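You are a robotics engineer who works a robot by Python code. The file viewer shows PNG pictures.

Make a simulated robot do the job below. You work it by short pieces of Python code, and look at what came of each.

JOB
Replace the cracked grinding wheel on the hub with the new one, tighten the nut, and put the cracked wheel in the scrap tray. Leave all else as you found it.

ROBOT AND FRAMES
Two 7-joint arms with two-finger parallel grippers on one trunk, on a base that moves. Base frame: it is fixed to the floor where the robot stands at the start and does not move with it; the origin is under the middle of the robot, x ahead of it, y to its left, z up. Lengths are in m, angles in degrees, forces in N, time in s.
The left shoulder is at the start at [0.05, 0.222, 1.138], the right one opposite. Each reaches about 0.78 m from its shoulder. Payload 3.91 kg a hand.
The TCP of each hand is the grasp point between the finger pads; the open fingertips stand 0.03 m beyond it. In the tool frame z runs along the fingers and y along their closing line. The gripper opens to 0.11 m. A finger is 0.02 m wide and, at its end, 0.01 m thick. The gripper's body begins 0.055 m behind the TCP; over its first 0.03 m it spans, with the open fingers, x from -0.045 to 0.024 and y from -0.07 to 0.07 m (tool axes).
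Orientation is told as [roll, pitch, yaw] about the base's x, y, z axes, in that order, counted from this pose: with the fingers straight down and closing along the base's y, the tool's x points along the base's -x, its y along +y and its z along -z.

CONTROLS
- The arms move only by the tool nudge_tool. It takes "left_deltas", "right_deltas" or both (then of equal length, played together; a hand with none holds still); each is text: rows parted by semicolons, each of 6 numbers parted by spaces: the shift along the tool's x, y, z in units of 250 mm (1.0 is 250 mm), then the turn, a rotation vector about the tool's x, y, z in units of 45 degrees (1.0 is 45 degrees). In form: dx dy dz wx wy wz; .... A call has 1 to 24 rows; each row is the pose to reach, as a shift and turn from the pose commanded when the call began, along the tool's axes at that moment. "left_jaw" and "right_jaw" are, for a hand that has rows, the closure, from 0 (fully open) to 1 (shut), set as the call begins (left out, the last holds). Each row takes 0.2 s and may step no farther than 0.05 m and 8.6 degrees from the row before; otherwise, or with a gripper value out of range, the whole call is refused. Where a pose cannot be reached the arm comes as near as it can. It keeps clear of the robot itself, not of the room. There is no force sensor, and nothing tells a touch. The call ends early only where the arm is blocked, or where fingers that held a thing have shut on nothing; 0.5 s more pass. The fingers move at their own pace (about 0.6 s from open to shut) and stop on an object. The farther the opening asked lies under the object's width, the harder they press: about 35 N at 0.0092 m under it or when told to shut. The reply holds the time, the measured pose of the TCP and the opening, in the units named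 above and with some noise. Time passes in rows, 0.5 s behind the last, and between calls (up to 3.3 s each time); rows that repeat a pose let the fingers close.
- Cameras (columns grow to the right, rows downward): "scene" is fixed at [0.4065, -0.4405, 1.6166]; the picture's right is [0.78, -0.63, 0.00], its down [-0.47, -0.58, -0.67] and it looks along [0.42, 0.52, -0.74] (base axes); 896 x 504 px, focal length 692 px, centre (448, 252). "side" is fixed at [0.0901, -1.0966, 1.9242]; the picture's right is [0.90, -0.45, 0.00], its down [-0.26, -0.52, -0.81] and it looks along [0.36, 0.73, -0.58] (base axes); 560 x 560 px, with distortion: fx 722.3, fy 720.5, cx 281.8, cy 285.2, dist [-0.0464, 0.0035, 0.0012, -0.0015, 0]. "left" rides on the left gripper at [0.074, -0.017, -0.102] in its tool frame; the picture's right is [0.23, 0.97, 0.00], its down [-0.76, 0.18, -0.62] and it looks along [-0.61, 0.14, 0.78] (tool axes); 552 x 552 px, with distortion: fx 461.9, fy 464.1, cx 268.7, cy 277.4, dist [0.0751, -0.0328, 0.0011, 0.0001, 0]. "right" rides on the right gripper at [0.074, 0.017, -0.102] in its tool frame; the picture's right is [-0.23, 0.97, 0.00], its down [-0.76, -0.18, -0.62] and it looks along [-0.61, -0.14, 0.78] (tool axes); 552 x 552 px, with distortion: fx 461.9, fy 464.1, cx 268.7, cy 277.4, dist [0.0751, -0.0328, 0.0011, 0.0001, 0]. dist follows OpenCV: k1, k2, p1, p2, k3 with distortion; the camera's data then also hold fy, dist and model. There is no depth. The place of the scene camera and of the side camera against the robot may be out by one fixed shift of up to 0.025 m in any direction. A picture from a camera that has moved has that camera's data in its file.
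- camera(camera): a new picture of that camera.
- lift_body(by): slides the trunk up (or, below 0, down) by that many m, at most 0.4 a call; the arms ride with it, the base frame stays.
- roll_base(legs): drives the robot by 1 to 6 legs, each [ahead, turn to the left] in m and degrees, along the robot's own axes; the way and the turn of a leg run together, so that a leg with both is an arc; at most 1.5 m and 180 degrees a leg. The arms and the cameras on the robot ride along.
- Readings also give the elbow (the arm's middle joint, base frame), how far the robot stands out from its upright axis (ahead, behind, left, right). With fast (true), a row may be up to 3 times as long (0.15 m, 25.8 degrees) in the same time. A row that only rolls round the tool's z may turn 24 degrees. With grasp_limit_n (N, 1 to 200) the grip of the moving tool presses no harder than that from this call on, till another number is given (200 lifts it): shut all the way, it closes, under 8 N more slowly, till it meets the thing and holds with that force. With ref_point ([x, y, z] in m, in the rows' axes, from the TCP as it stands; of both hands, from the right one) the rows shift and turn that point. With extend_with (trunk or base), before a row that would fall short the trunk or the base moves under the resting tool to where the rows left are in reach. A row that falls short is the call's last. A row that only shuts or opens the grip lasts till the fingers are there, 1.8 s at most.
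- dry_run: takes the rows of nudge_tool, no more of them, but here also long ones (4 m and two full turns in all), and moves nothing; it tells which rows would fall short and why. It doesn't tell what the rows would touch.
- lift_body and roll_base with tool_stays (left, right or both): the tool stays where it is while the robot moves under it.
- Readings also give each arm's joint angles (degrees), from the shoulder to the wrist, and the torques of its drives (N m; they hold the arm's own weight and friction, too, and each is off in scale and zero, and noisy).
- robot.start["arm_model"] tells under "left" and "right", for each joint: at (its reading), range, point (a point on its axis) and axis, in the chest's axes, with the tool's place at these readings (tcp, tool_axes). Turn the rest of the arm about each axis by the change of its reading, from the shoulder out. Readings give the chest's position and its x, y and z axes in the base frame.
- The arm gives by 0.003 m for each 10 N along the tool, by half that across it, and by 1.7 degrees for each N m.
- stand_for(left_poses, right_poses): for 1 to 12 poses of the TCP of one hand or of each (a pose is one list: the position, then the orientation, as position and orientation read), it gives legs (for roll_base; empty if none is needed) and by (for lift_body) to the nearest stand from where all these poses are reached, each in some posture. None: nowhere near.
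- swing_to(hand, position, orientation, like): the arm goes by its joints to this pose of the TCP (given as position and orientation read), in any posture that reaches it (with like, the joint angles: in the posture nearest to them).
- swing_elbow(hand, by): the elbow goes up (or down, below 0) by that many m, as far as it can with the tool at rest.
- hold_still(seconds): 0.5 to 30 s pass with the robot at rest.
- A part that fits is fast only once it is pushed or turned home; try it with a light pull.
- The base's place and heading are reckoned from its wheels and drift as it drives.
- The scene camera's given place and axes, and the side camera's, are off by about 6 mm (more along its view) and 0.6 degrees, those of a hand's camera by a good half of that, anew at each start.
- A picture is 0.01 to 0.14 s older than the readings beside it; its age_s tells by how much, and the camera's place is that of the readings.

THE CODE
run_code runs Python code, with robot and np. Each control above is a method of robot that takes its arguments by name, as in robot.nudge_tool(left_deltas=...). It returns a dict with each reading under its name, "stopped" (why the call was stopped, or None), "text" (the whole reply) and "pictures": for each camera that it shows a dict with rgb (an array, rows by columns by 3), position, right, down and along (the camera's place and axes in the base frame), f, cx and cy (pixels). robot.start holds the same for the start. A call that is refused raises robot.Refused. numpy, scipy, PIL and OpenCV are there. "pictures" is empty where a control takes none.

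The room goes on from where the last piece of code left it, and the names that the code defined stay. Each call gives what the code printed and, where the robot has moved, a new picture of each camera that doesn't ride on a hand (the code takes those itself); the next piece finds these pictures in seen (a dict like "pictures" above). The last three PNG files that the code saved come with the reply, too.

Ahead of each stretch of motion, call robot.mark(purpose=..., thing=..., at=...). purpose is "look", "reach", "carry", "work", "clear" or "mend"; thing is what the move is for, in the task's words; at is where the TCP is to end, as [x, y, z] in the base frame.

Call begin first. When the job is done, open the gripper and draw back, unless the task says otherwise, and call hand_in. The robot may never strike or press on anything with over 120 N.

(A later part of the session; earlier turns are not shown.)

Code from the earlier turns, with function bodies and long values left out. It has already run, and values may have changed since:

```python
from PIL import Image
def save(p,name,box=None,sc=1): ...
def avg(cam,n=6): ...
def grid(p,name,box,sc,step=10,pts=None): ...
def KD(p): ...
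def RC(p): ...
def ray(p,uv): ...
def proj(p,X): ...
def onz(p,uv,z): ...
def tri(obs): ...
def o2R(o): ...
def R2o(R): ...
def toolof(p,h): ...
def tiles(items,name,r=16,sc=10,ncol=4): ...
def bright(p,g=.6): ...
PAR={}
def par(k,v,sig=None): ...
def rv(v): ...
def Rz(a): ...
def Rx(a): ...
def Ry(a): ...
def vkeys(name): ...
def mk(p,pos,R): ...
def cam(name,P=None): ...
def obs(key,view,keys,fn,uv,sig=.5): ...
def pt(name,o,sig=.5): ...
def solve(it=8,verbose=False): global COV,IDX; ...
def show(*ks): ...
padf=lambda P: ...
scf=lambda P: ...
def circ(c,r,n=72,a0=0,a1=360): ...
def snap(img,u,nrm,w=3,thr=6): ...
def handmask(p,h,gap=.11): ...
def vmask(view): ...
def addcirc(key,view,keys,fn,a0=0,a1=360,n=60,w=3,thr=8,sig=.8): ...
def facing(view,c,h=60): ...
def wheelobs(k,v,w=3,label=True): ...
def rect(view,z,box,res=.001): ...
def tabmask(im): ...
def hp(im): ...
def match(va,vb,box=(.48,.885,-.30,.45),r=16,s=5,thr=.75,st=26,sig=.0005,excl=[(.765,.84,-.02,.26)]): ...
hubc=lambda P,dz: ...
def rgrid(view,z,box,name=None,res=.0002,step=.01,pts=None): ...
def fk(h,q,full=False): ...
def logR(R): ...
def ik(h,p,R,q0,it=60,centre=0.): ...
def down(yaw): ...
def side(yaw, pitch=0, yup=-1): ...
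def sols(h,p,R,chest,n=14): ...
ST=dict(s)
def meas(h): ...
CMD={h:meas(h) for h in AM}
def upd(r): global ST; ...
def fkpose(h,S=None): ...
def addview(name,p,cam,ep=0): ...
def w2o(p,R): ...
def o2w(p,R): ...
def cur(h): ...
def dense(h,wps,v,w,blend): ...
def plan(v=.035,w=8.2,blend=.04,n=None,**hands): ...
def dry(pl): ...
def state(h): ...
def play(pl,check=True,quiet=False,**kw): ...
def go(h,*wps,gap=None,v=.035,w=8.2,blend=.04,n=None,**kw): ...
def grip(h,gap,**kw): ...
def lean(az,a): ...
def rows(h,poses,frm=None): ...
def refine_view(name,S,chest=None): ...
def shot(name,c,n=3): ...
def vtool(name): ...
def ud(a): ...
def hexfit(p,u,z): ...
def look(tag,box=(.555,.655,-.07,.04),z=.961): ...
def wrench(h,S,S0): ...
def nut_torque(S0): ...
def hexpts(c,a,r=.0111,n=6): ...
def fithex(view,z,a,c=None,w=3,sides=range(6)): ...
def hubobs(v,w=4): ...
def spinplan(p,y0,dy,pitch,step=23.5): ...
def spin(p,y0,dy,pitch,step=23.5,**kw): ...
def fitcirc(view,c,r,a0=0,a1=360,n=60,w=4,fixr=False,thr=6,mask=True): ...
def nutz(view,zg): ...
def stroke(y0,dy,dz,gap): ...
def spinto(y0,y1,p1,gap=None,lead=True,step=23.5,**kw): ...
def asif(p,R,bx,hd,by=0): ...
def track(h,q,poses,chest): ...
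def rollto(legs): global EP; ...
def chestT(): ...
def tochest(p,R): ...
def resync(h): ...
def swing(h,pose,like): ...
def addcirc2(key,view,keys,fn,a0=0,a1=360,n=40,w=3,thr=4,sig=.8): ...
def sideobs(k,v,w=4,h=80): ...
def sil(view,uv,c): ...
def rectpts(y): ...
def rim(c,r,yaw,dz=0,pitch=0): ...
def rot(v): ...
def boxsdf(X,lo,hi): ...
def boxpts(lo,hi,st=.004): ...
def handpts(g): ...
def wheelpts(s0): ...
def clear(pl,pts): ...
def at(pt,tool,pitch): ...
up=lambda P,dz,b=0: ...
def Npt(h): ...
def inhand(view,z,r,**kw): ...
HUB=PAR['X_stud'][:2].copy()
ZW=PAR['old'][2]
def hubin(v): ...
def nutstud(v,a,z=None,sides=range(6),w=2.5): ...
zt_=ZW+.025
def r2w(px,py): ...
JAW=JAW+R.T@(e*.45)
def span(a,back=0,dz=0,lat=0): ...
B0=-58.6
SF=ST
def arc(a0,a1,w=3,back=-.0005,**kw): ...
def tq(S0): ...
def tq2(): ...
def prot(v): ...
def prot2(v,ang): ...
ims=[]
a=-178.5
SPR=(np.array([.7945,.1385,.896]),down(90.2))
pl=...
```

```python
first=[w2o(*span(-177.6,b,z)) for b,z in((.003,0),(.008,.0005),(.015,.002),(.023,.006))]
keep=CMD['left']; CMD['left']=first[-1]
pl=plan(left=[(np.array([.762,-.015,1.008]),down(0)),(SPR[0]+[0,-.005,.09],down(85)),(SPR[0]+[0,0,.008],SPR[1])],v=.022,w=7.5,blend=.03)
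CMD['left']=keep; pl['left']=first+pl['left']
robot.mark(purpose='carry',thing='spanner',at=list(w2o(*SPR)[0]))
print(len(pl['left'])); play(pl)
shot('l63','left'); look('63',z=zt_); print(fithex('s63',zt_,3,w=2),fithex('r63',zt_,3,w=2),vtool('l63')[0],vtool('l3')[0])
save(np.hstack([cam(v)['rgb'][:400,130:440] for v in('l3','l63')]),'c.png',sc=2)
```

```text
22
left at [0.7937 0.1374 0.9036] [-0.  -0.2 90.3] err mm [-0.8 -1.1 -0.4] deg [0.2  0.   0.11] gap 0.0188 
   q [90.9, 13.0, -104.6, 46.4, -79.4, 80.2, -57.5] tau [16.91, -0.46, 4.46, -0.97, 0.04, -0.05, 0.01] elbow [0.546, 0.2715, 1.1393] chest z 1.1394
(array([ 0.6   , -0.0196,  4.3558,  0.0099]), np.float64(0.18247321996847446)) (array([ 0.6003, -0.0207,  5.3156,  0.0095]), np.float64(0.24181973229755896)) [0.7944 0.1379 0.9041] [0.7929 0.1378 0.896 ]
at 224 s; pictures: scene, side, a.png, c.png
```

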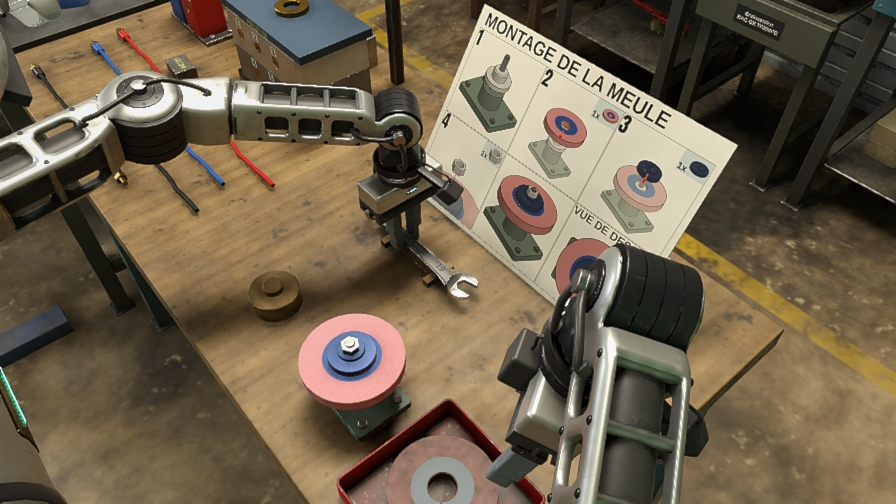

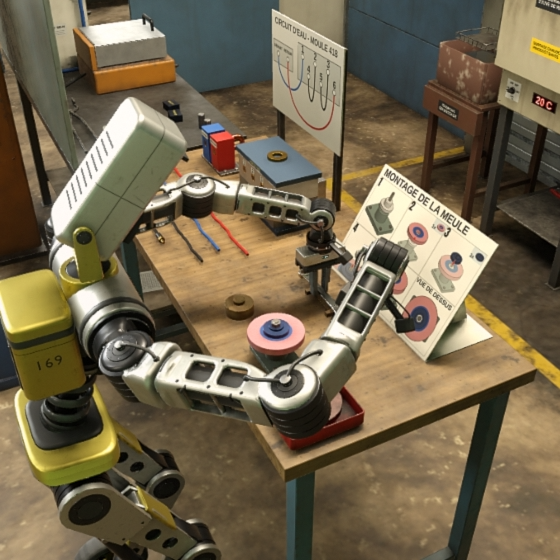

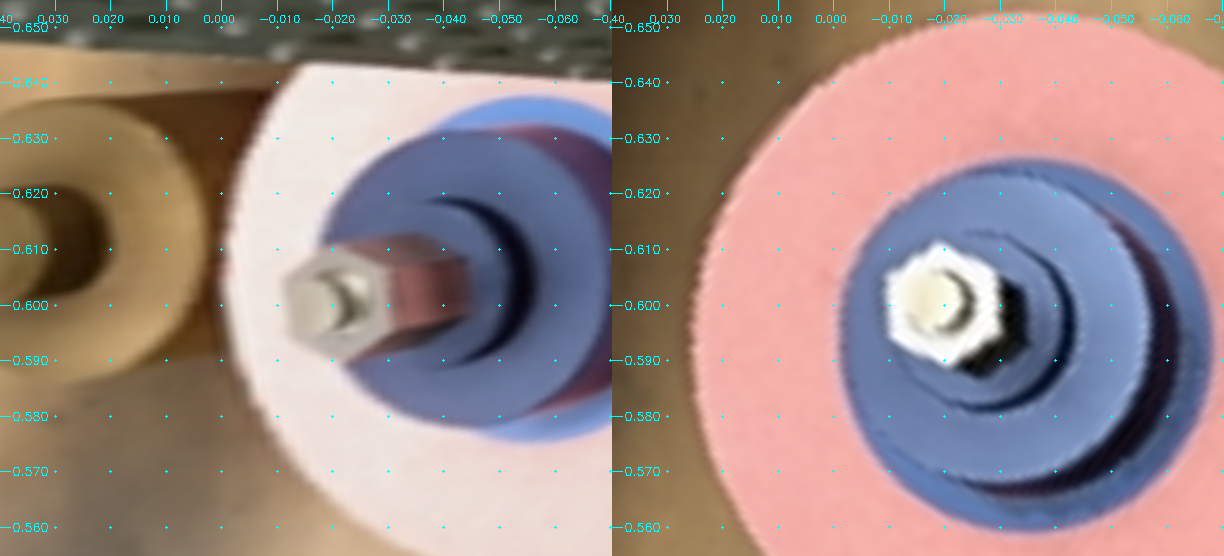

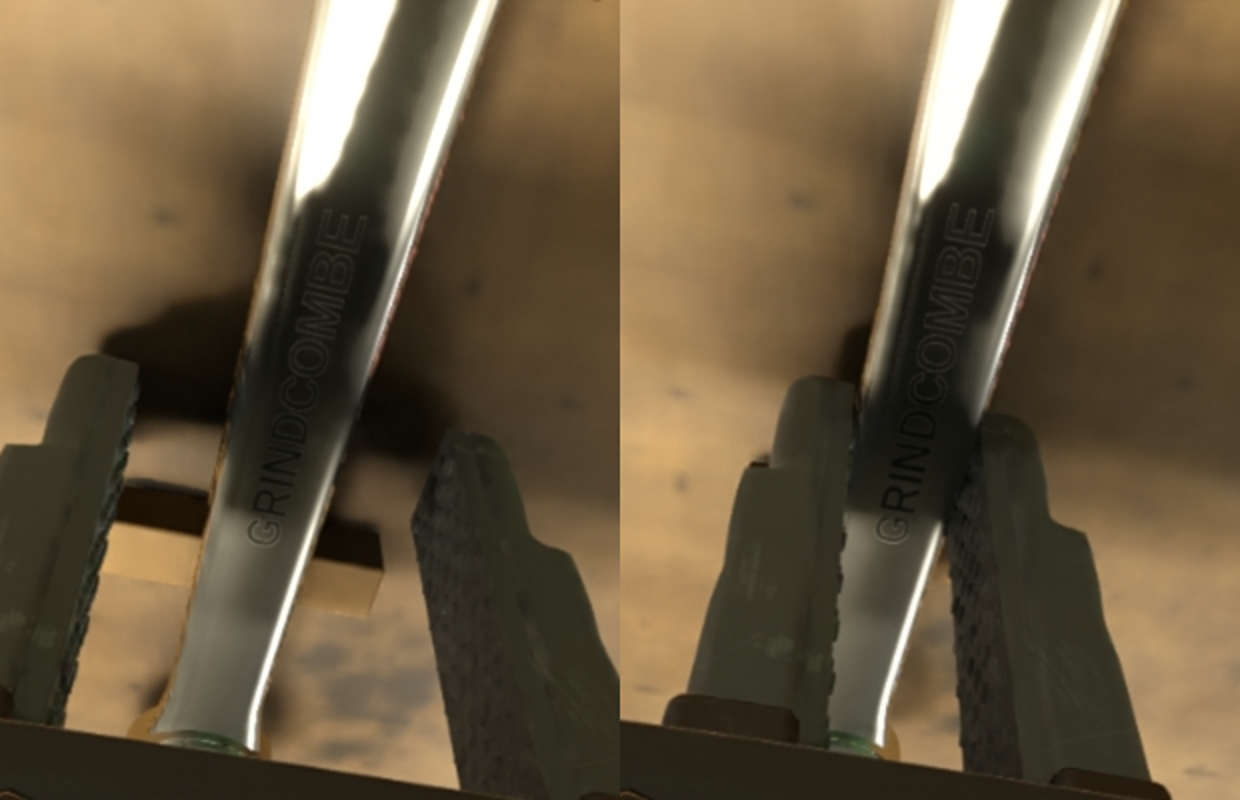

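```python
go('left',(SPR[0]+[-.0005,.0003,0],SPR[1]),v=.003)
END=(np.array([.68,.21,1.12]),down(80))
robot.mark(purpose='clear',thing='spanner',at=list(w2o(*END)[0]))
grip('left',.05)
go('left',(SPR[0]+[0,0,.11],SPR[1]),END,gap=.11,blend=.05)
shot('sf','scene',6); shot('df','side',6); shot('rf','right')
Image.fromarray(np.vstack([rgrid(v,.878,(.76,.83,-.02,.24)) for v in('scene','sf')])).save('a.png')
save(np.hstack([cam(v)['rgb'][190:504,210:570] for v in('scene','sf')]),'b.png',sc=2.2)
save(np.rot90(cam('rf')['rgb'][:400],2),'c.png',sc=2)
print(fithex('sf',zt_,3,w=2),fithex('s3',zt_,0,w=2),fitcirc('sf',PAR['old'],.0625,w=2))
```

```text
left at [0.7941 0.1385 0.897 ] [-0.1  0.  90.1] err mm [ 0.1 -0.3  1. ] deg [ 0.   -0.1  -0.09] gap 0.0188 
   q [90.1, 12.8, -104.7, 45.9, -79.6, 79.6, -57.9] tau [17.08, 0.46, 4.72, -0.37, 0.13, -0.09, 0.02] elbow [0.5439, 0.2724, 1.1334] chest z 1.1394
left at [0.7943 0.1384 0.8972] [-0.2  0.  90.1] err mm [ 0.3 -0.4  1.2] deg [ 0.   -0.2  -0.09] gap 0.0497 
   q [90.1, 12.7, -104.7, 45.8, -79.6, 79.6, -57.9] tau [15.94, 0.35, 4.18, -0.43, 0.05, 0.0, 0.05] elbow [0.5461, 0.2673, 1.1374] chest z 1.1394
left at [0.6801 0.2081 1.1208] [ 0.  0. 80.] err mm [ 0.1 -1.9  0.8] deg [0.   0.   0.01] gap 0.1095 
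   q [116.6, 38.6, -97.5, 83.1, -70.4, 101.6, -54.9] tau [12.58, -1.58, 5.42, -1.09, 0.1, 0.11, 0.06] elbow [0.4699, 0.3917, 1.2475] chest z 1.1396
(array([ 0.6   , -0.0196,  4.3529,  0.0099]), np.float64(0.1814982826907306)) (array([ 0.6   , -0.0194,  0.9074,  0.0099]), np.float64(0.19709161644595188)) (array([ 0.6001, -0.0191,  0.0625]), 0.19, 60)
at 228 s; pictures: scene, side, a.png, b.png, c.png
```

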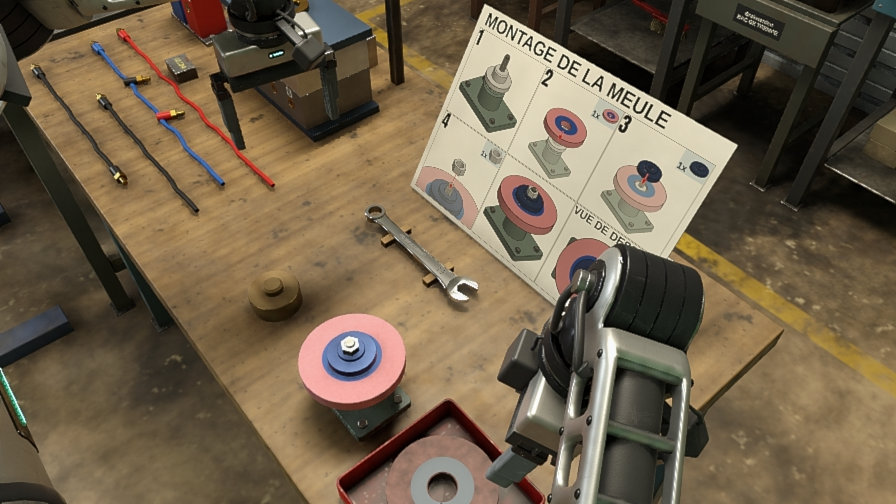

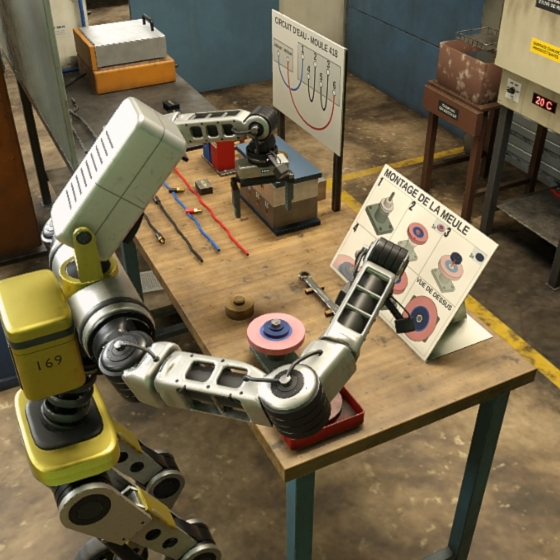

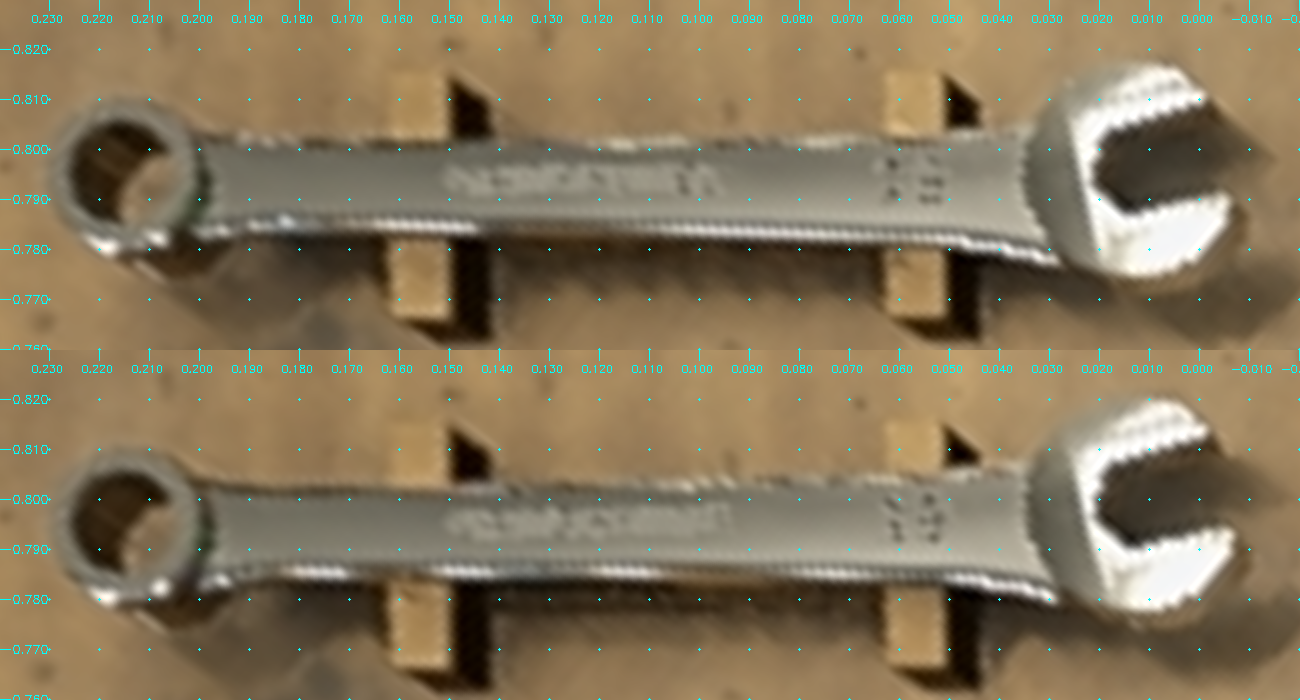

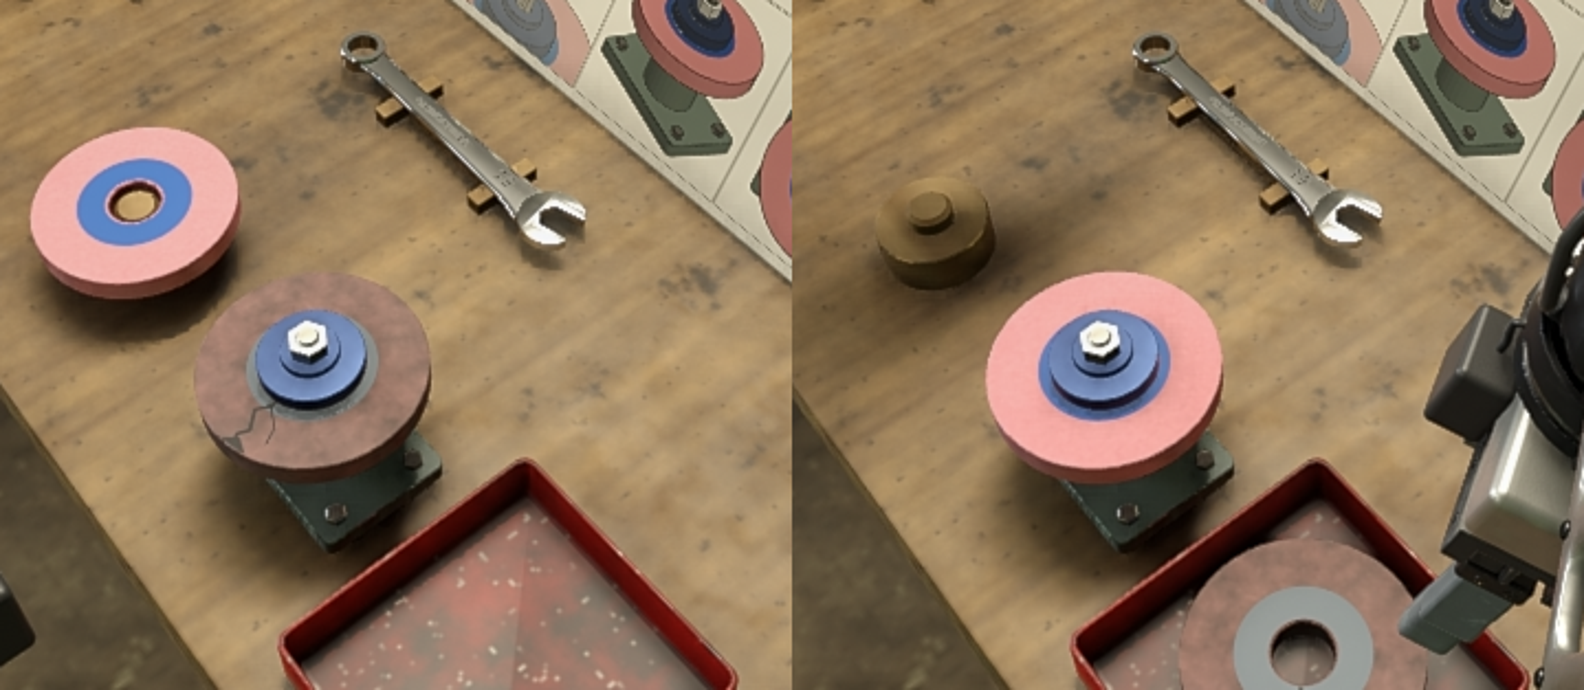

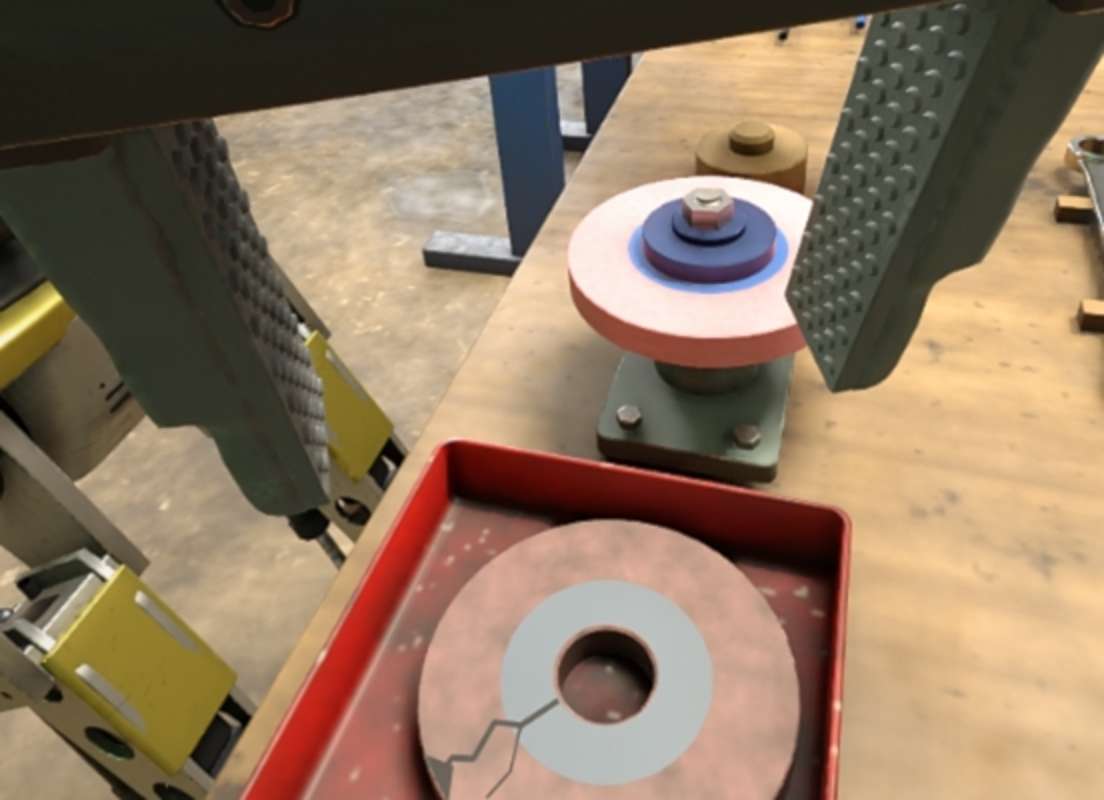

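Request:
hand_in()

```text
Handed in.
```

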